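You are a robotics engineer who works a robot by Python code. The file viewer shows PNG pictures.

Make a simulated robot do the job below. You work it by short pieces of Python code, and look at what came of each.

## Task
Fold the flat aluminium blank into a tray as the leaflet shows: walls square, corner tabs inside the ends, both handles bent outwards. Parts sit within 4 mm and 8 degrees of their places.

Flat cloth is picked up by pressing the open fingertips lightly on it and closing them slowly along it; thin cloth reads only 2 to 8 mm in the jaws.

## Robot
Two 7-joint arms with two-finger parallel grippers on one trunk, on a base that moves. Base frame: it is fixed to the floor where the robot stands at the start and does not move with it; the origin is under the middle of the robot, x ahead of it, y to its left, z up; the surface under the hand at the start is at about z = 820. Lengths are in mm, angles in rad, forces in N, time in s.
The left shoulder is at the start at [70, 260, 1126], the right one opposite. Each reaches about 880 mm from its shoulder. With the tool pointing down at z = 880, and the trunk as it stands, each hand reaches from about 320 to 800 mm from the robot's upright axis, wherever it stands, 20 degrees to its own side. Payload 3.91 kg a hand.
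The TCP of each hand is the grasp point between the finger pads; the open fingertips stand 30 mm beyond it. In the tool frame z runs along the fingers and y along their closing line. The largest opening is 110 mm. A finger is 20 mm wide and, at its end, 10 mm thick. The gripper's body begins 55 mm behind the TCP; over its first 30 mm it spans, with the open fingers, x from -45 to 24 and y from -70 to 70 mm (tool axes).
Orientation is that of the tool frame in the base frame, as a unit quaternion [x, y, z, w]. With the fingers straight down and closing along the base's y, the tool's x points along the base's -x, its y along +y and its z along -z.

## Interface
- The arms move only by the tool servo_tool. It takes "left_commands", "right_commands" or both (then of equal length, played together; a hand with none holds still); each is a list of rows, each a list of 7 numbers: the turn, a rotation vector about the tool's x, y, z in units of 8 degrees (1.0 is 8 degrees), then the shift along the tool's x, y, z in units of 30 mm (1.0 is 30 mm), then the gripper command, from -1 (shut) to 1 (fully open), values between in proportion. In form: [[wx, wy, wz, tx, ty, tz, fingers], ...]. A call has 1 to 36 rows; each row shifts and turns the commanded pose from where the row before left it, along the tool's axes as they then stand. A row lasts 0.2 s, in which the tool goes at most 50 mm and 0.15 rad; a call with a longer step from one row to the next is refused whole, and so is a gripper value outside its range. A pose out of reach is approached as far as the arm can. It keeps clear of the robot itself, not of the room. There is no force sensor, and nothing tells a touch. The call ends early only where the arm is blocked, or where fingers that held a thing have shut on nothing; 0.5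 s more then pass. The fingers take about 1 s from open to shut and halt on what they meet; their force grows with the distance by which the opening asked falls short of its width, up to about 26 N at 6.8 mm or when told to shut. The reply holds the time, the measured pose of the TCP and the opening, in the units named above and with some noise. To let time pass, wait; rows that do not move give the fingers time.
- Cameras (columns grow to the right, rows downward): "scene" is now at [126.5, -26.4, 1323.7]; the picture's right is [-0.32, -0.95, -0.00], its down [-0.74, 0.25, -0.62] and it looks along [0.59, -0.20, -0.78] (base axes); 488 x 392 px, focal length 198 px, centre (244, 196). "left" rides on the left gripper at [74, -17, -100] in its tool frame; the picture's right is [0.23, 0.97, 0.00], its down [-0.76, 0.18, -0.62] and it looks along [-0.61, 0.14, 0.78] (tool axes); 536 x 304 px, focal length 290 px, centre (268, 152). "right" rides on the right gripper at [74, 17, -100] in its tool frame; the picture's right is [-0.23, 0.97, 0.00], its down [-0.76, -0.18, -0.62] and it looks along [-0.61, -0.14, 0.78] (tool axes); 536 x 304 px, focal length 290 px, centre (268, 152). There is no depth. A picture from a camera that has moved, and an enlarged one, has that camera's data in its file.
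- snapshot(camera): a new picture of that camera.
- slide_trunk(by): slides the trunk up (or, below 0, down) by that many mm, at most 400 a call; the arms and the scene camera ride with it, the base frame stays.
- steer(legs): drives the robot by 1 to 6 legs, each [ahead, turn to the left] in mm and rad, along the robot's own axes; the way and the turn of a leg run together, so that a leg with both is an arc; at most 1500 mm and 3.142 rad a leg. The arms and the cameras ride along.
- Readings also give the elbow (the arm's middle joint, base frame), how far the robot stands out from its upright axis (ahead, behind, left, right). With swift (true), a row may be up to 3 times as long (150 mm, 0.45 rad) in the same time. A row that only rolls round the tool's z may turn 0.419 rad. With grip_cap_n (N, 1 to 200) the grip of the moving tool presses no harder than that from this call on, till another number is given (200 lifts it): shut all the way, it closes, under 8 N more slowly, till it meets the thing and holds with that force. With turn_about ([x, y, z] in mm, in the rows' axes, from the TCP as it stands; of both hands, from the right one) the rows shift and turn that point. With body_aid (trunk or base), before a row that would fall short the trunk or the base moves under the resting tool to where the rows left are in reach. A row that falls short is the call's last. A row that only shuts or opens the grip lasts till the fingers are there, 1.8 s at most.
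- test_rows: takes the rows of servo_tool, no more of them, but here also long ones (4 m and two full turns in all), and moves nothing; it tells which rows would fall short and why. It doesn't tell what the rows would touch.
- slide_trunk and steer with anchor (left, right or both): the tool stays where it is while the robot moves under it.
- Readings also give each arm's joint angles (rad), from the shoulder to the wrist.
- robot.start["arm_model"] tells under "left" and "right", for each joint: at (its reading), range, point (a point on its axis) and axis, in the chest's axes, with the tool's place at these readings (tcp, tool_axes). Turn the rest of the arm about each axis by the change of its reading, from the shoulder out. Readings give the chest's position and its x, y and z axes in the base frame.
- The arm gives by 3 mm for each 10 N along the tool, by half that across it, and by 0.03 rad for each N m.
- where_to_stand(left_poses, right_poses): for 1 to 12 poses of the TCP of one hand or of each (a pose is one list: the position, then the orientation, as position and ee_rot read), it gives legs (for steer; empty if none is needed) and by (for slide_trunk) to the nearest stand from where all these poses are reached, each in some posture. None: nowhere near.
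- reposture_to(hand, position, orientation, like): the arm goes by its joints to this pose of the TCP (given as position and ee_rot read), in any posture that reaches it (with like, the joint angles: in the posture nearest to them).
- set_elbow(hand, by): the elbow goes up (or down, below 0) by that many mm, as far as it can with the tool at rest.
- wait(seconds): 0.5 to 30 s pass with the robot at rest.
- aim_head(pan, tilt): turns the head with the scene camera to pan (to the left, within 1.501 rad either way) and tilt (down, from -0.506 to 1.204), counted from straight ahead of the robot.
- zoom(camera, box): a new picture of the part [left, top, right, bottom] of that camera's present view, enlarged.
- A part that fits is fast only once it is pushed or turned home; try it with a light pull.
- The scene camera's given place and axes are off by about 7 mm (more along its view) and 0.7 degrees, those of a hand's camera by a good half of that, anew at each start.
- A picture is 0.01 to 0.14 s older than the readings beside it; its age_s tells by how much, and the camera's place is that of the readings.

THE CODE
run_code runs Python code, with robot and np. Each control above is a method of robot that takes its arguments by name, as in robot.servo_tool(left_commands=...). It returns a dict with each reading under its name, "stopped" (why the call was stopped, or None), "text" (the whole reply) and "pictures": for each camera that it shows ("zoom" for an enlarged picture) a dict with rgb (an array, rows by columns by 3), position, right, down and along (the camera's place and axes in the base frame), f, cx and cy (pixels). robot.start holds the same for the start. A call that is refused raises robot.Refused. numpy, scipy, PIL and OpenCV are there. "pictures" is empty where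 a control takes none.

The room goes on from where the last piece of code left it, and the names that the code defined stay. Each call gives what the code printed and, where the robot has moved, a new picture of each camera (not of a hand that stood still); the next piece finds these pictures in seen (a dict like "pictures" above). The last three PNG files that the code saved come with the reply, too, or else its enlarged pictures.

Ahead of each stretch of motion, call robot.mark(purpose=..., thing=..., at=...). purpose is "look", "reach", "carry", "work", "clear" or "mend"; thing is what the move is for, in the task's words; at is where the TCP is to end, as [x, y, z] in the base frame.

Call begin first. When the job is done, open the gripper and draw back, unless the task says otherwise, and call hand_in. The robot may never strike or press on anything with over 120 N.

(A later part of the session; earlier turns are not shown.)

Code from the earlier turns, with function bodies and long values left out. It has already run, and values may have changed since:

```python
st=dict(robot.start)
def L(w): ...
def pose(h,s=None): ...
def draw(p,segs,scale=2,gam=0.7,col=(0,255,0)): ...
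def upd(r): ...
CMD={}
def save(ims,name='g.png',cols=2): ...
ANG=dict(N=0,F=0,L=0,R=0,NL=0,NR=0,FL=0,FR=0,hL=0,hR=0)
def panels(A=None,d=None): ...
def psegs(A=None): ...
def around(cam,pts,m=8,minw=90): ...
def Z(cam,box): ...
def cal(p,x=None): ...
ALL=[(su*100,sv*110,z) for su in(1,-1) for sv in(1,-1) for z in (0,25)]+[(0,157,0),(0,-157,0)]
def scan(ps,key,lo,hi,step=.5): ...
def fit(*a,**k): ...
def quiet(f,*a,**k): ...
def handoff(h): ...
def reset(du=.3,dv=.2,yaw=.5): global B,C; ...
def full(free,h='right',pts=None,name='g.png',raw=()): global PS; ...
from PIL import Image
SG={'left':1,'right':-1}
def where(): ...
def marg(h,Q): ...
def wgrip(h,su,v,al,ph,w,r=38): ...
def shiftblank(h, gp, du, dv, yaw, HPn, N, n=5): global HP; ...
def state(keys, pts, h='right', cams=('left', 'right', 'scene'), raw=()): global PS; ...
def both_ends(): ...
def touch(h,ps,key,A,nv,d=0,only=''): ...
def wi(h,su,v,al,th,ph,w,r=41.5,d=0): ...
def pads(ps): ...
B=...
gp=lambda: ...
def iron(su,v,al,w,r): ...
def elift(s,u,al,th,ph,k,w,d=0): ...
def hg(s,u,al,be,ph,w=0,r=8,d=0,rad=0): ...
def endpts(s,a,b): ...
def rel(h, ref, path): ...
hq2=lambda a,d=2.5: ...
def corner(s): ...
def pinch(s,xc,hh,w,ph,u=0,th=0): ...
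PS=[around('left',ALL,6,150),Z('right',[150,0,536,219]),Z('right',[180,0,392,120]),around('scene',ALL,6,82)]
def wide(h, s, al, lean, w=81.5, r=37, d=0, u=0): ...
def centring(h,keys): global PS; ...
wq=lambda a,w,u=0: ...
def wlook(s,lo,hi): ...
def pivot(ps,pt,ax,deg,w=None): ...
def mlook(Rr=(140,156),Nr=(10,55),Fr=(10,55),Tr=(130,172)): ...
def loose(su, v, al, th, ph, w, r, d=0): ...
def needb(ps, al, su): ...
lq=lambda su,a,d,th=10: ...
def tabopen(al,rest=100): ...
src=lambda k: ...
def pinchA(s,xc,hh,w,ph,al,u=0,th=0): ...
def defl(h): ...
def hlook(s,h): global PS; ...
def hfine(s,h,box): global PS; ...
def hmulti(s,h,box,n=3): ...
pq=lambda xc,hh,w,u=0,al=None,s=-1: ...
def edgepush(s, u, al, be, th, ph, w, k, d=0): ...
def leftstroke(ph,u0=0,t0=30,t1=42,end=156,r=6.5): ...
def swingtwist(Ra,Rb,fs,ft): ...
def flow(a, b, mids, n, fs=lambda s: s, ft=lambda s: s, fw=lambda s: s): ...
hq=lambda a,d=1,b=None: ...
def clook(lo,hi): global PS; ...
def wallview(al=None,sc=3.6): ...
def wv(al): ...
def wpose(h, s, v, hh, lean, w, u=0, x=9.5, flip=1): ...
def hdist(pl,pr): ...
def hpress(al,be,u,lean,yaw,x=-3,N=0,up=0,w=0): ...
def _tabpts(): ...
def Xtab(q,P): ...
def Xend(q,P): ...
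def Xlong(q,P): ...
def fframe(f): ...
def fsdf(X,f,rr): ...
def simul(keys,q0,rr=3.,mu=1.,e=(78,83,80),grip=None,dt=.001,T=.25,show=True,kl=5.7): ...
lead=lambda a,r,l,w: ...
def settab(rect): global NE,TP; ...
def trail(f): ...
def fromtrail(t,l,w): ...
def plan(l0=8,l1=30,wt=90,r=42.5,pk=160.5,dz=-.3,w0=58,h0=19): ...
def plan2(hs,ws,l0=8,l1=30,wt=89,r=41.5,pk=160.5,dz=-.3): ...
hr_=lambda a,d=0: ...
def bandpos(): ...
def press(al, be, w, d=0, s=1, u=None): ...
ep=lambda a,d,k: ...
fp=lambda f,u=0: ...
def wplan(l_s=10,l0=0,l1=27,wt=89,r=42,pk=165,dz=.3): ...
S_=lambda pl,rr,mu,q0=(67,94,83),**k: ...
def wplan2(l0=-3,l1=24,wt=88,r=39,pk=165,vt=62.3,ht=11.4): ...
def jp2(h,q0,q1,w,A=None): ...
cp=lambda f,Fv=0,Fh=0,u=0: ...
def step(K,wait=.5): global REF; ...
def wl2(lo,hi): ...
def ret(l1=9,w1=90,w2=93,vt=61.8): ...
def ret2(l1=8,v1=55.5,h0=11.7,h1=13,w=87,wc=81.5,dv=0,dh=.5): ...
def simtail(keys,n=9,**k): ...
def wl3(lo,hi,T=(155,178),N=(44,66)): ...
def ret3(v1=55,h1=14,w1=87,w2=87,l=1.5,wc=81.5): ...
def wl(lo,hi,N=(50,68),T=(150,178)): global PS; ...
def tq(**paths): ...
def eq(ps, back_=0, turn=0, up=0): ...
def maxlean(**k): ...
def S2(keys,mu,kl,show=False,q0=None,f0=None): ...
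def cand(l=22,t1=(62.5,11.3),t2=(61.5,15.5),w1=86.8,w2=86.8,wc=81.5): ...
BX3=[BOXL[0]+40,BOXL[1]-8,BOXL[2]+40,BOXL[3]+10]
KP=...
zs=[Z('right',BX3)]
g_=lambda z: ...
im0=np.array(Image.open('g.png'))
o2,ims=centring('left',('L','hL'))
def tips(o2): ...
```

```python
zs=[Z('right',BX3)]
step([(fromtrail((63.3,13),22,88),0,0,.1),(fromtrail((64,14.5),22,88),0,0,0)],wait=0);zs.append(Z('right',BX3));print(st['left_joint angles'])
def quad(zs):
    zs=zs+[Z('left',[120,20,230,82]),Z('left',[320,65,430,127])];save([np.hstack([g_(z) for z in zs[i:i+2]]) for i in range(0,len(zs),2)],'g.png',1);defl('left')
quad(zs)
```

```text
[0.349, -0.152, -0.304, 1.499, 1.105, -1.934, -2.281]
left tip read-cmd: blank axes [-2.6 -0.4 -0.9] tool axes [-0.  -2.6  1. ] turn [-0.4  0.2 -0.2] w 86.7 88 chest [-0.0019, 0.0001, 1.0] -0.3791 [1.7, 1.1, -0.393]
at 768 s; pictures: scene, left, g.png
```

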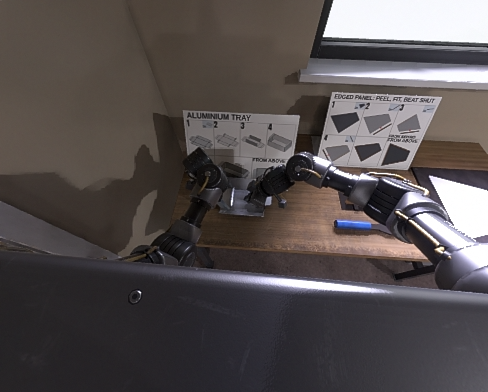

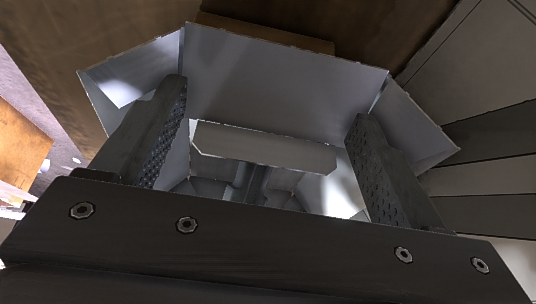

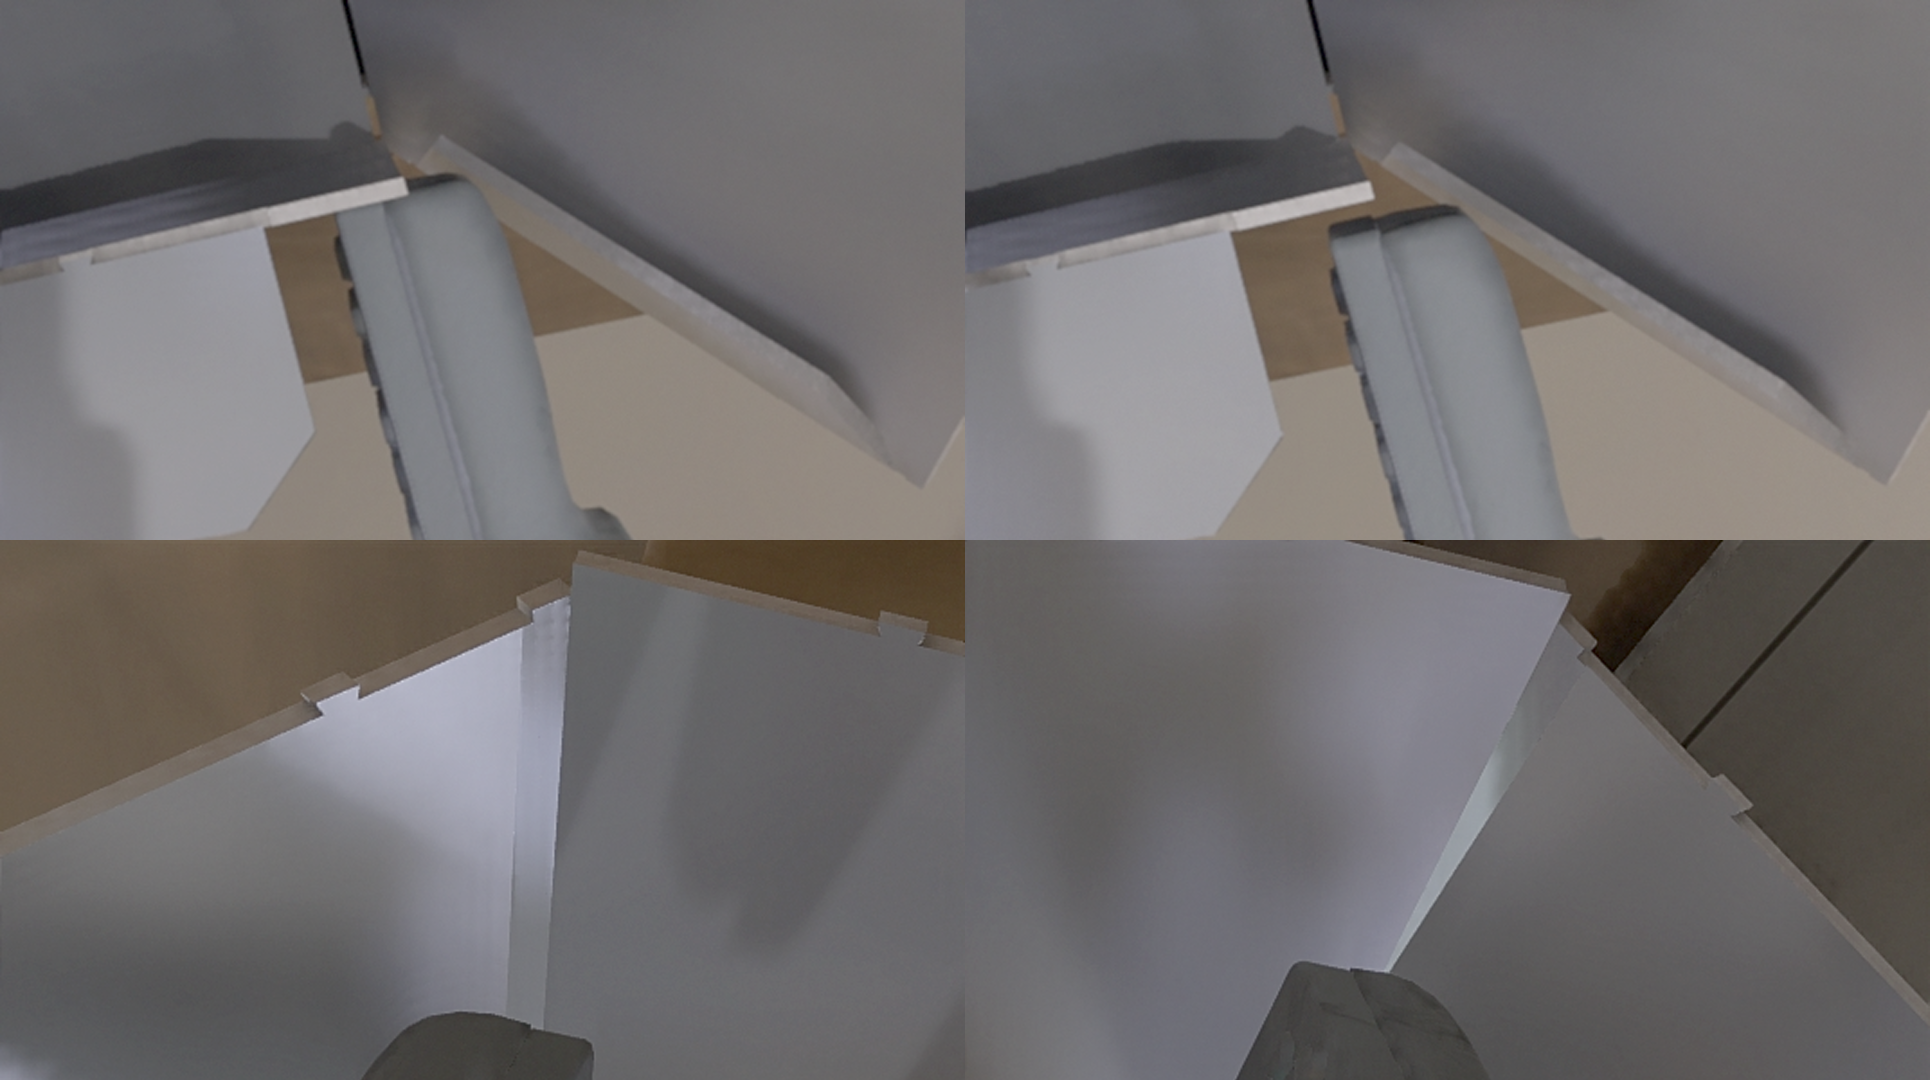

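```python
ANG.update(L=156.8,NL=167,N=50.5)
def flook():
    global PS
    PS=[Z('left',[60,0,480,238]),around('right',list(endpts(1,140,76)),6,150),around('scene',ALL,6,82)];PS[2]['sig']=.5
    for i in range(2):
        for k,(a,b) in dict(F=(40,60),FL=(150,176),N=(42,60),NL=(150,176)).items(): ANG[k]=quiet(scan,PS,k,a,b,1)
        quiet(fit,PS,('L','N','F','NL','FL'),rng_mm=(1.5,1,.8))
    print(where(),{k:round(ANG[k],1) for k in ('L','N','F','NL','FL')});o=quiet(handoff,'left');tips(o);P=panels();print('corners',P['NL'][1].round(1),P['FL'][1].round(1))
    save([draw(cal(PS[0]),psegs(),3.6,gam=.6)[:900],draw(PS[0],[],3.6,gam=.6)[:900]],'g.png',1)
flook()
```

```text
(array([10.7,  1. , -0.3]), -0.6) {'L': 159.4, 'N': 51.3, 'F': 50.2, 'NL': 169.4, 'FL': 160.2}
lead [-2.3 45.3 20.9] wall if touching 153.3 trail [-2.3 62.9 13.8]
corners [-52.3  58.7   9.5] [49.6 59.8 11.8]
at 768 s; pictures: g.png
```

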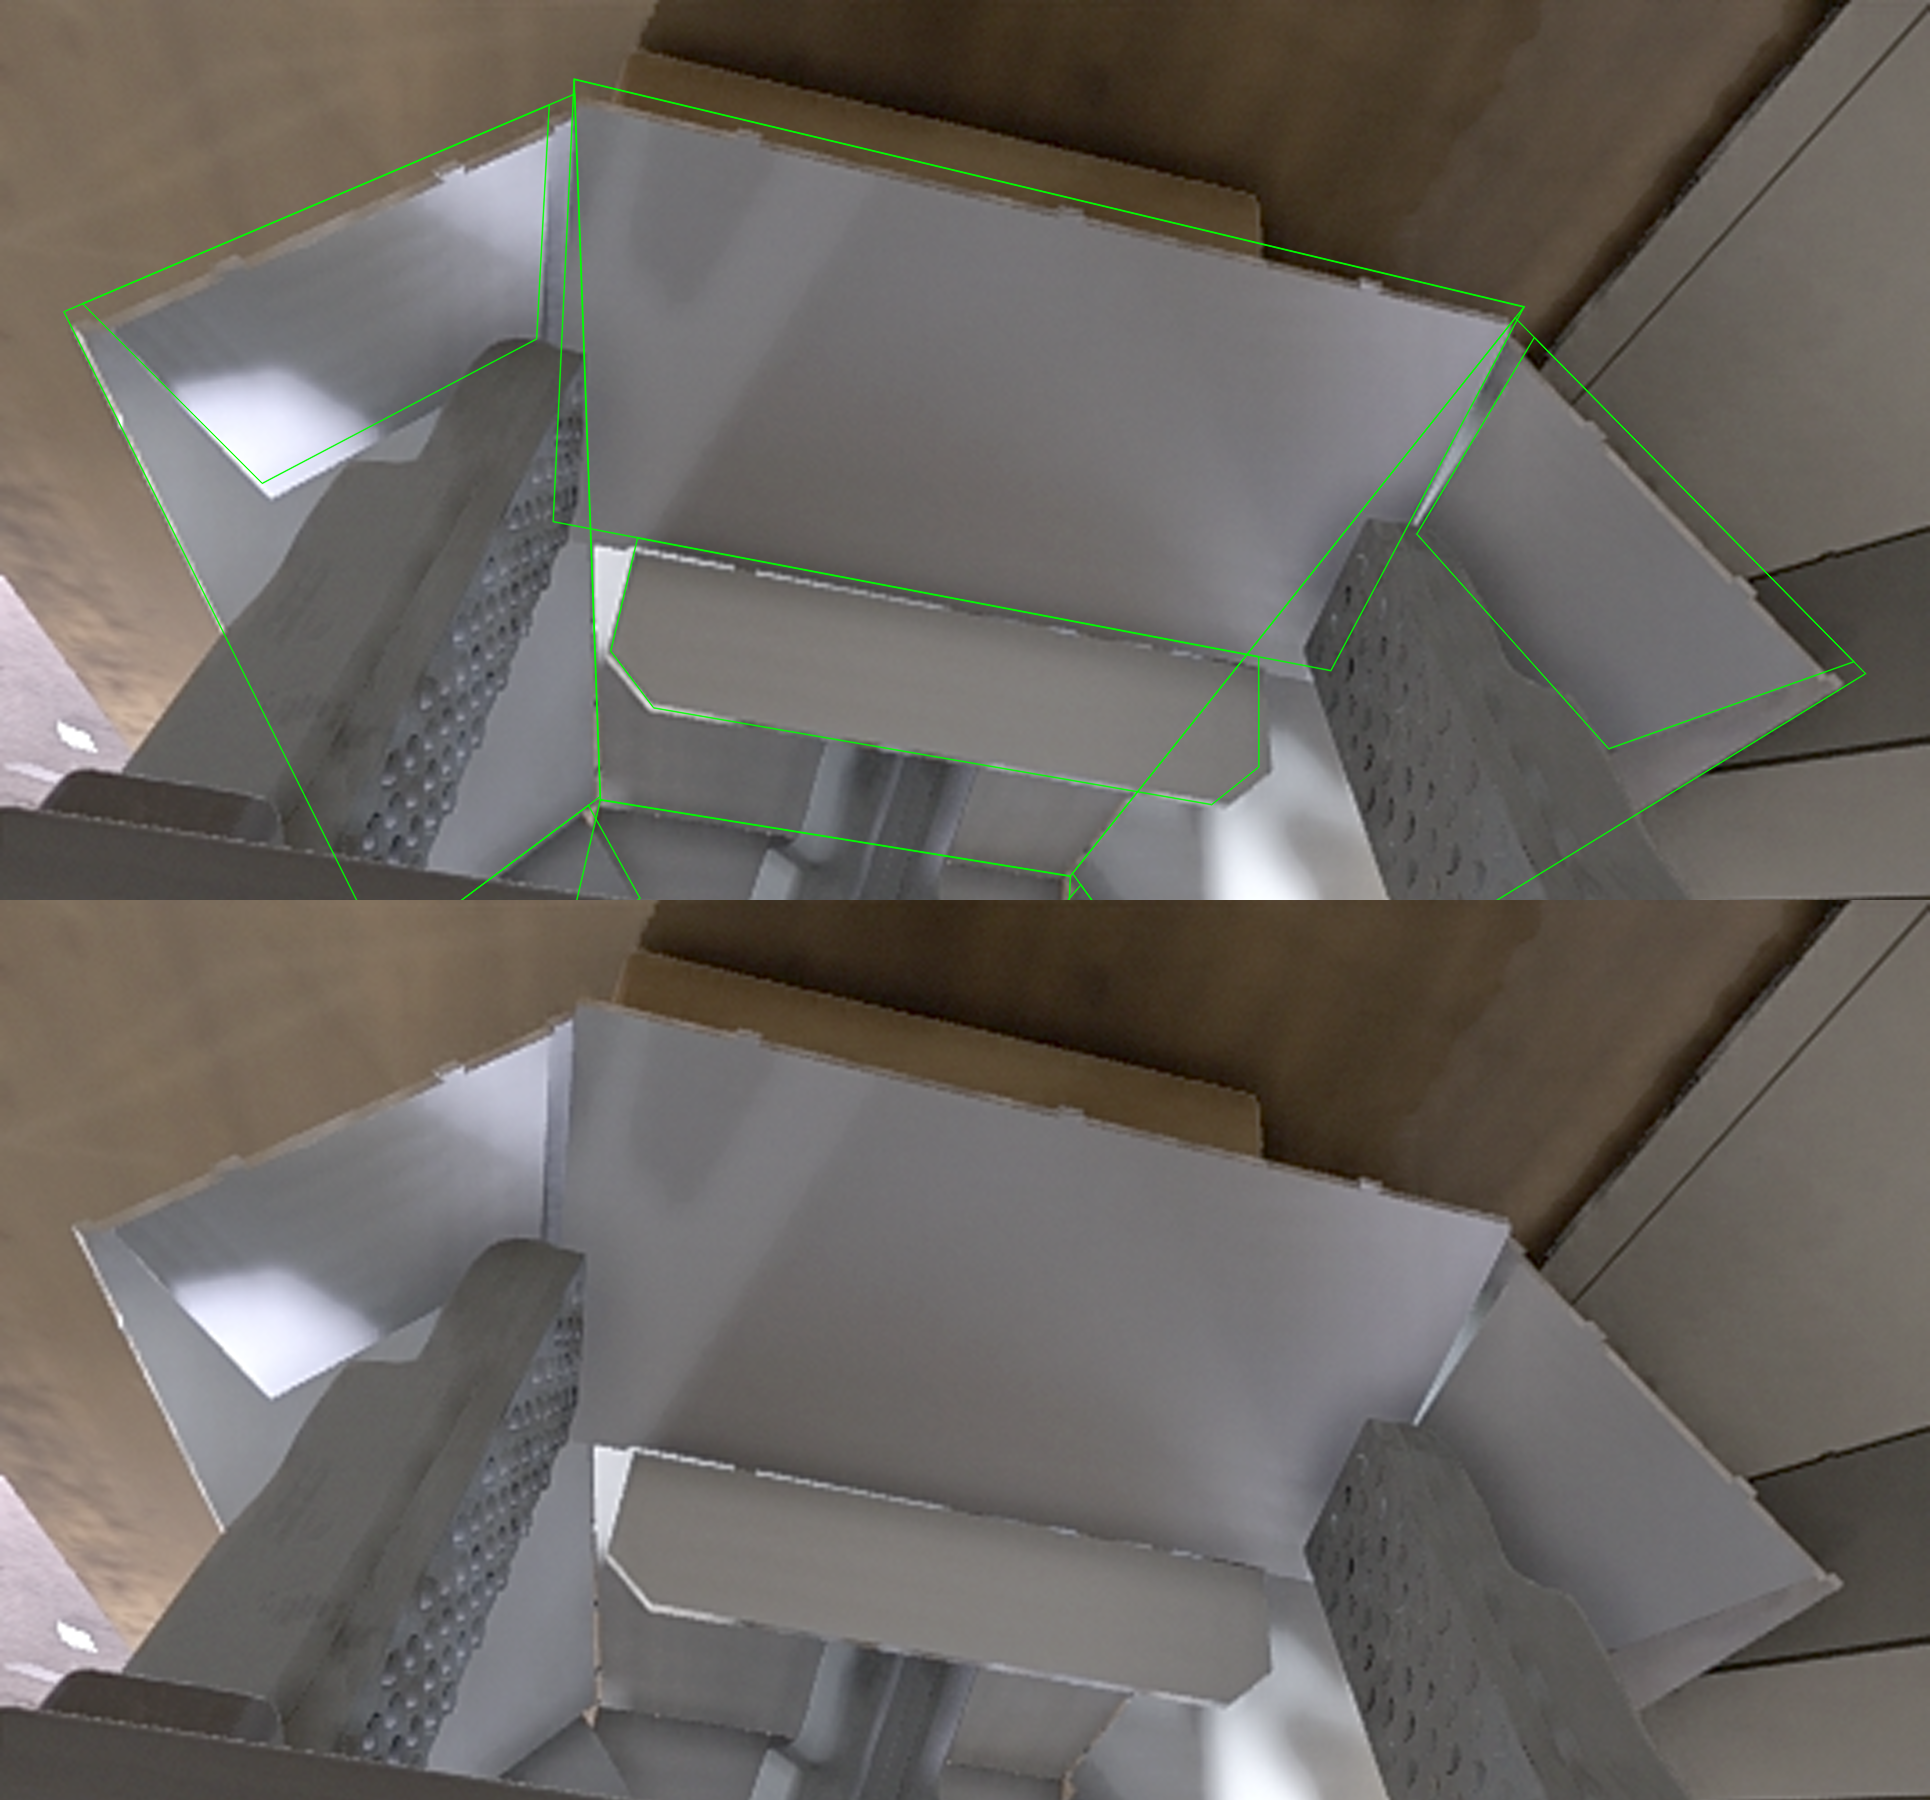

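```python
step([(fromtrail((64,14.3),22,91),0,0,.8),(fromtrail((64,14.2),22,91),0,0,1.6)],wait=0);zs=[Z('right',BX3),Z('left',[320,65,430,127])]
quad(zs)
```

```text
left tip read-cmd: blank axes [-4.3 -0.1 -0.4] tool axes [ 0.  -4.3  0.4] turn [ 0.1 -0.  -0.2] w 90.0 91 chest [-0.0024, 0.0002, 1.0] -0.3792 [1.6, 1.1, -0.393]
at 769 s; pictures: scene, left, g.png
```

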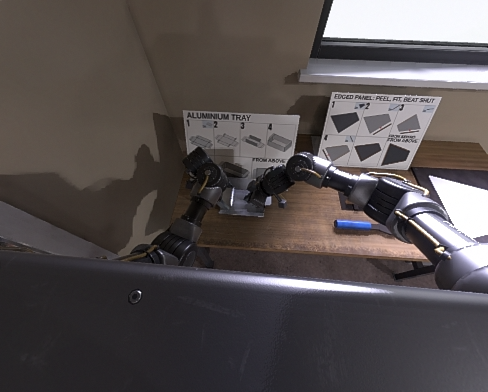

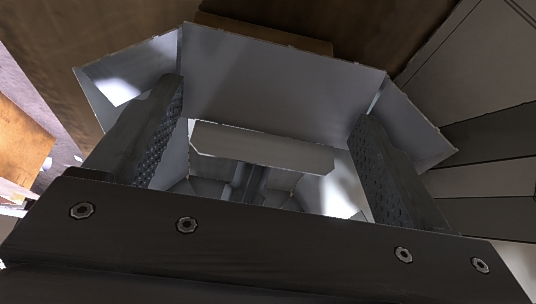

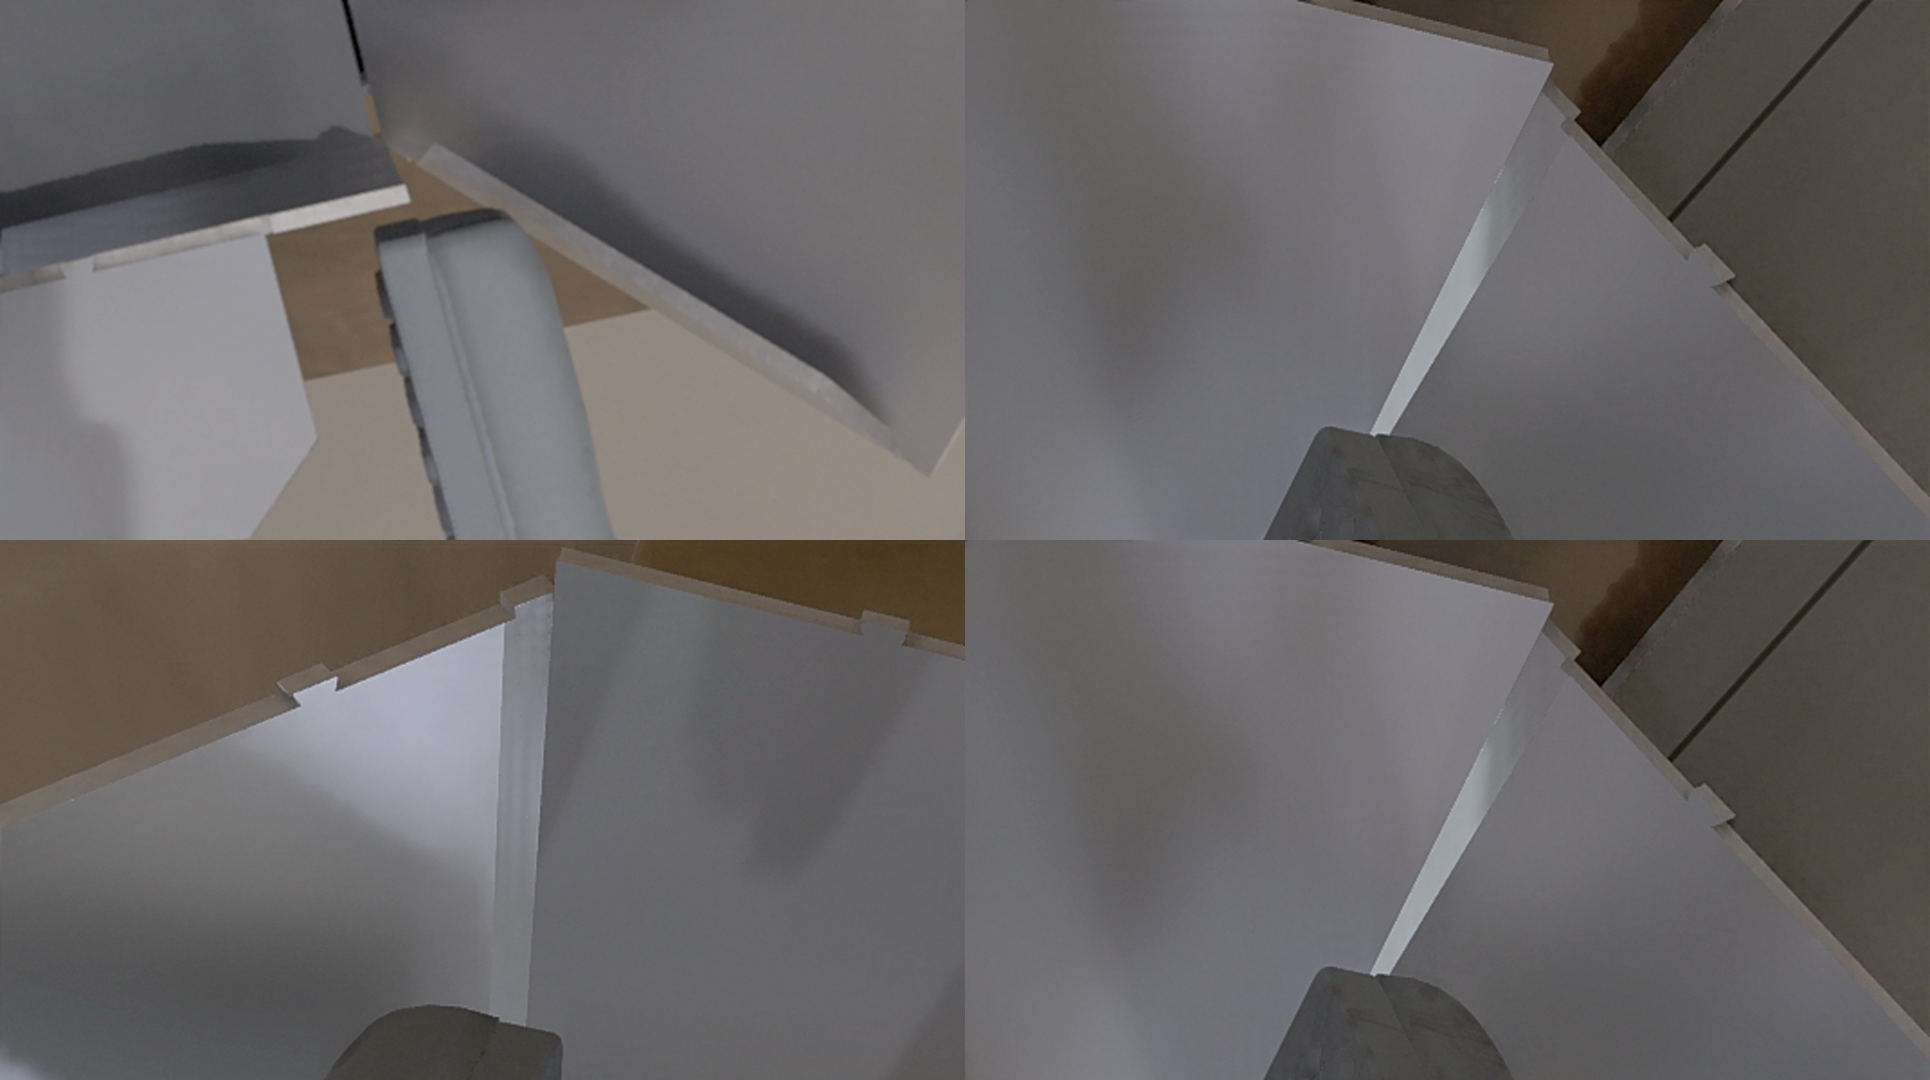

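```python
upd(robot.wait(seconds=8));zs=[Z('right',BX3)];upd(robot.wait(seconds=6));zs.append(Z('right',BX3));quad(zs)
```

```text
left tip read-cmd: blank axes [-3.3  1.  -1.9] tool axes [ 1.6 -3.3  1.4] turn [ 0.1 -0.  -0.3] w 90.1 91 chest [-0.0022, 0.0004, 1.0] -0.3791 [1.7, 1.1, -0.393]
at 783 s; pictures: scene, g.png
```

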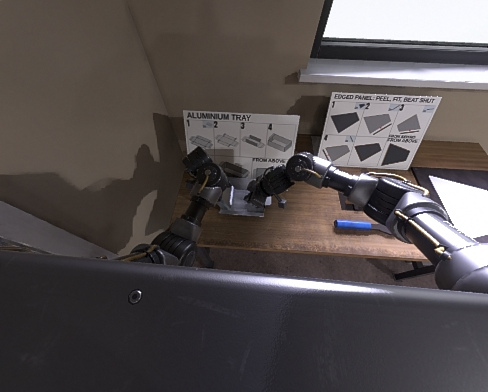

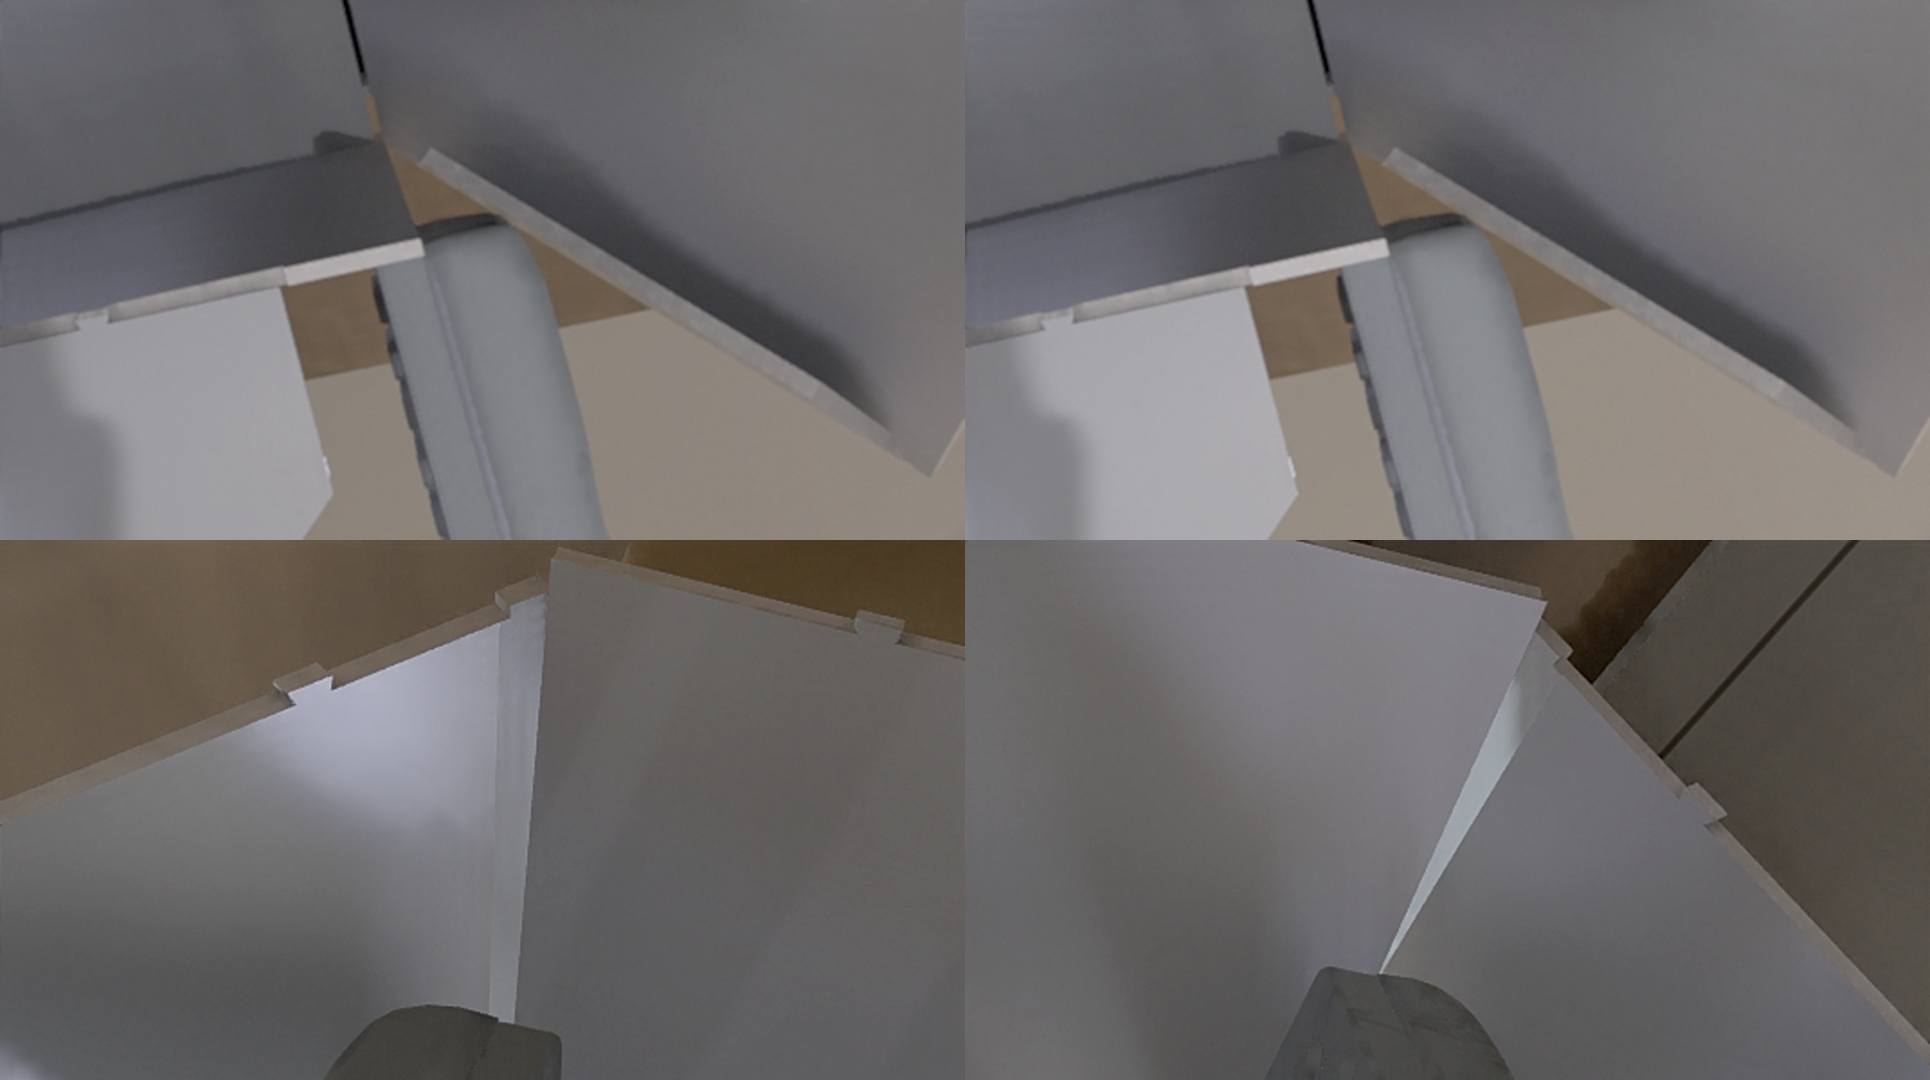

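```python
zs=[Z('right',BX3)]
step([(fromtrail((64.1,15.2),22,94),0,0,1.9),(fromtrail((64.2,16),22,94),0,0,2.1)],wait=.5);zs.append(Z('right',BX3));print(st['left_joint angles'])
quad(zs)
```

```text
[0.361, -0.152, -0.295, 1.482, 1.098, -1.941, -2.279]
left tip read-cmd: blank axes [-2.9  1.5 -1.8] tool axes [ 2.  -2.9  1.1] turn [ 0.1  0.2 -0.3] w 93.6 94 chest [-0.002, 0.0004, 1.0] -0.3791 [1.7, 1.1, -0.393]
at 784 s; pictures: scene, left, g.png
```

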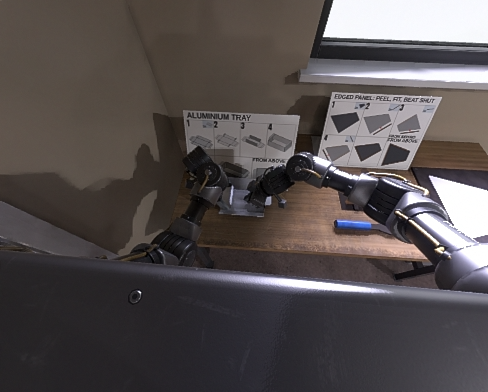

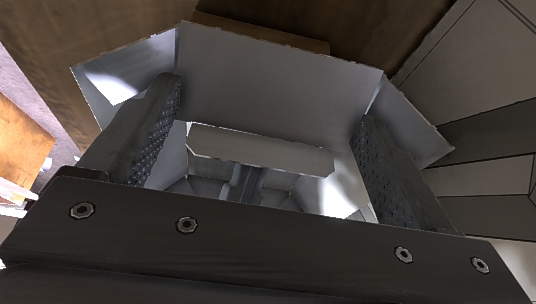

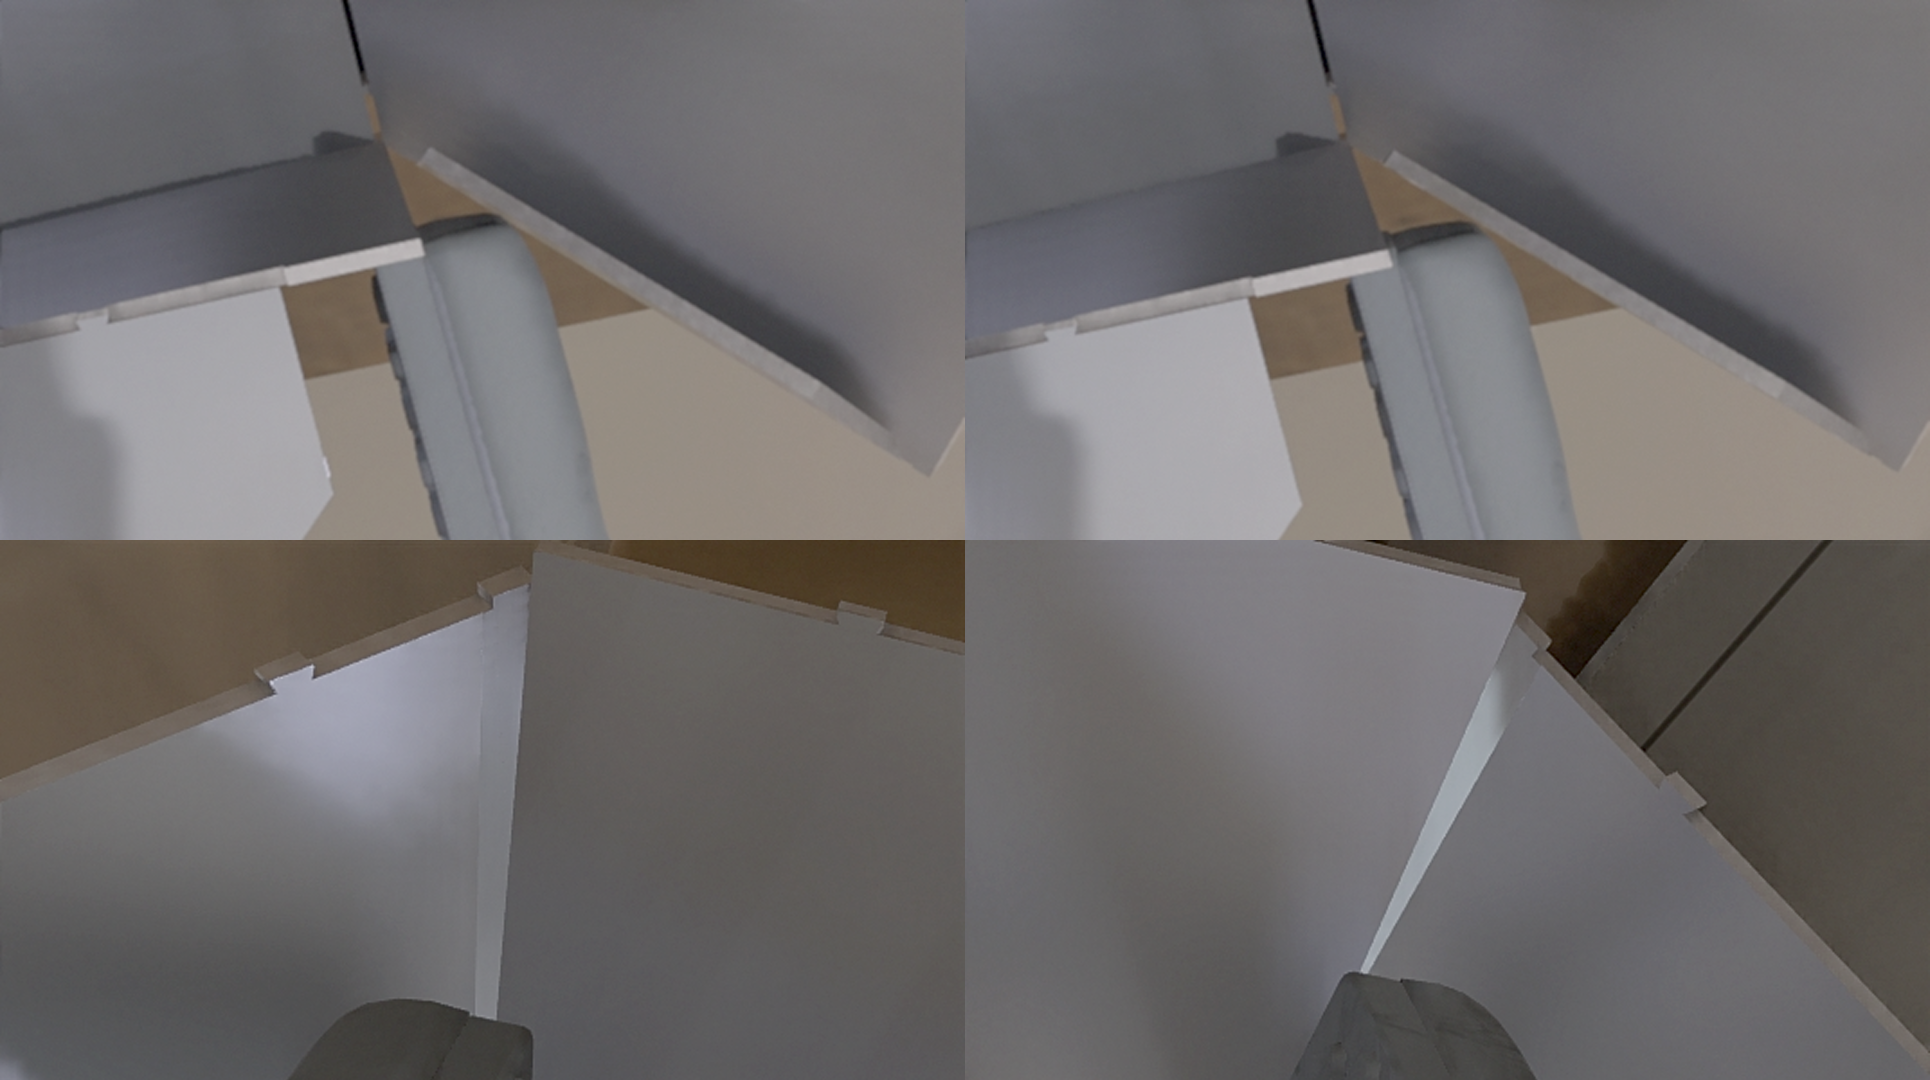

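```python
reset(10.1,.3,-.7);ANG.update(L=152.3,NL=164.5,N=49.5,F=50,FL=163,hL=75)
def flook():
    global PS
    PS=[Z('left',[60,0,480,238]),around('right',list(endpts(1,140,76)),6,150),around('scene',ALL,6,82)];PS[2]['sig']=.5;PS[0]['sig']=2;PS[1]['sig']=2
    quiet(fit,PS,('L',),rng_mm=(5,3,2));quiet(fit,PS,('L','N','F','NL','FL'),rng_mm=(2,1.5,1))
    print(where(),{k:round(ANG[k],1) for k in ('L','N','F','NL','FL')});o=quiet(handoff,'left');tips(o);P=panels();print('corners',P['NL'][1].round(1),P['FL'][1].round(1))
    save([draw(cal(PS[0]),psegs(),3.6,gam=.6)[:900],draw(cal(PS[1]),psegs(),3.6,gam=.6)[:900]],'g.png',1)
flook()
```

```text
(array([11. ,  1.4, -0.3]), -0.7) {'L': 150.8, 'N': 49.6, 'F': 49.5, 'NL': 168.2, 'FL': 170.9}
lead [ 0.2 47.3 21.6] wall if touching 151.1 trail [ 0.  65.  14.5]
corners [-52.2  58.8   9.7] [53.1 58.6  9. ]
at 784 s; pictures: g.png
```

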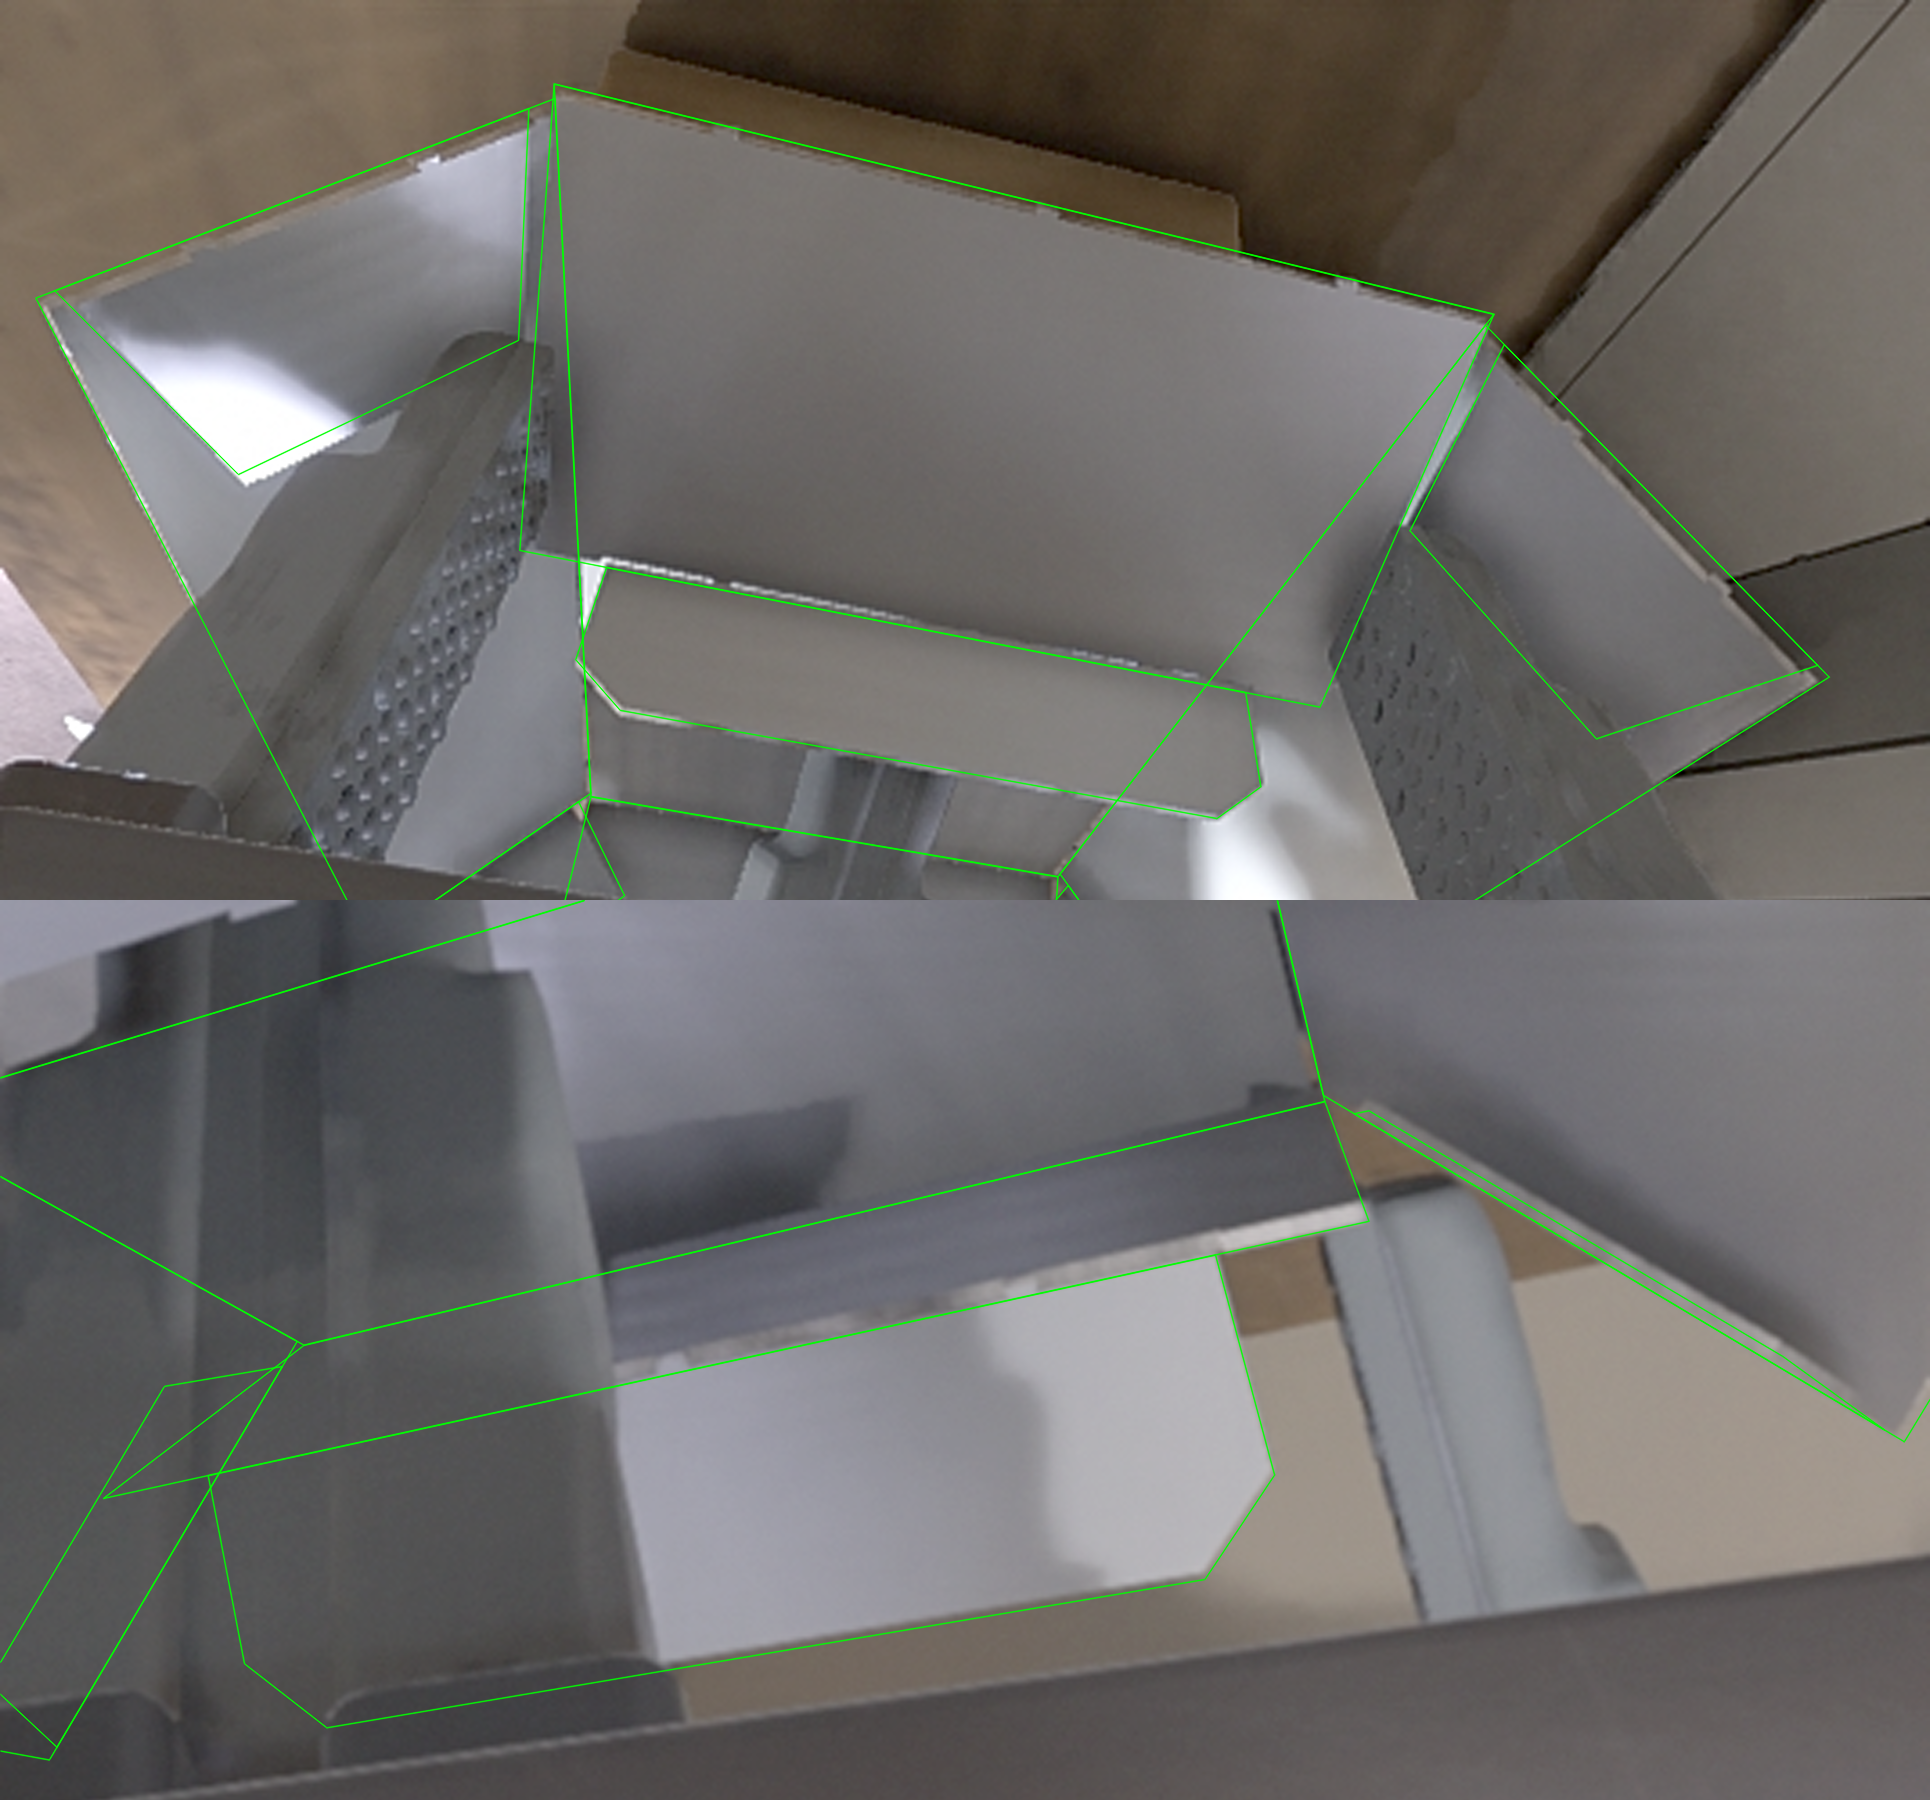

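```python
step([(fromtrail((63.9,17.3),22,94),0,0,2.0),(fromtrail((63.6,18.6),22,94),0,0,1.9)],wait=0);zs=[Z('right',BX3)];print(st['left_joint angles'])
upd(robot.wait(seconds=4));zs.append(Z('right',BX3));quad(zs)
```

```text
[0.365, -0.147, -0.304, 1.487, 1.096, -1.95, -2.267]
left tip read-cmd: blank axes [-1.3  2.4 -1.8] tool axes [ 2.9 -1.3  0.8] turn [-0.   0.3 -0.4] w 93.9 94 chest [-0.0019, 0.0007, 1.0] -0.3791 [1.7, 1.1, -0.393]
at 789 s; pictures: scene, g.png
```

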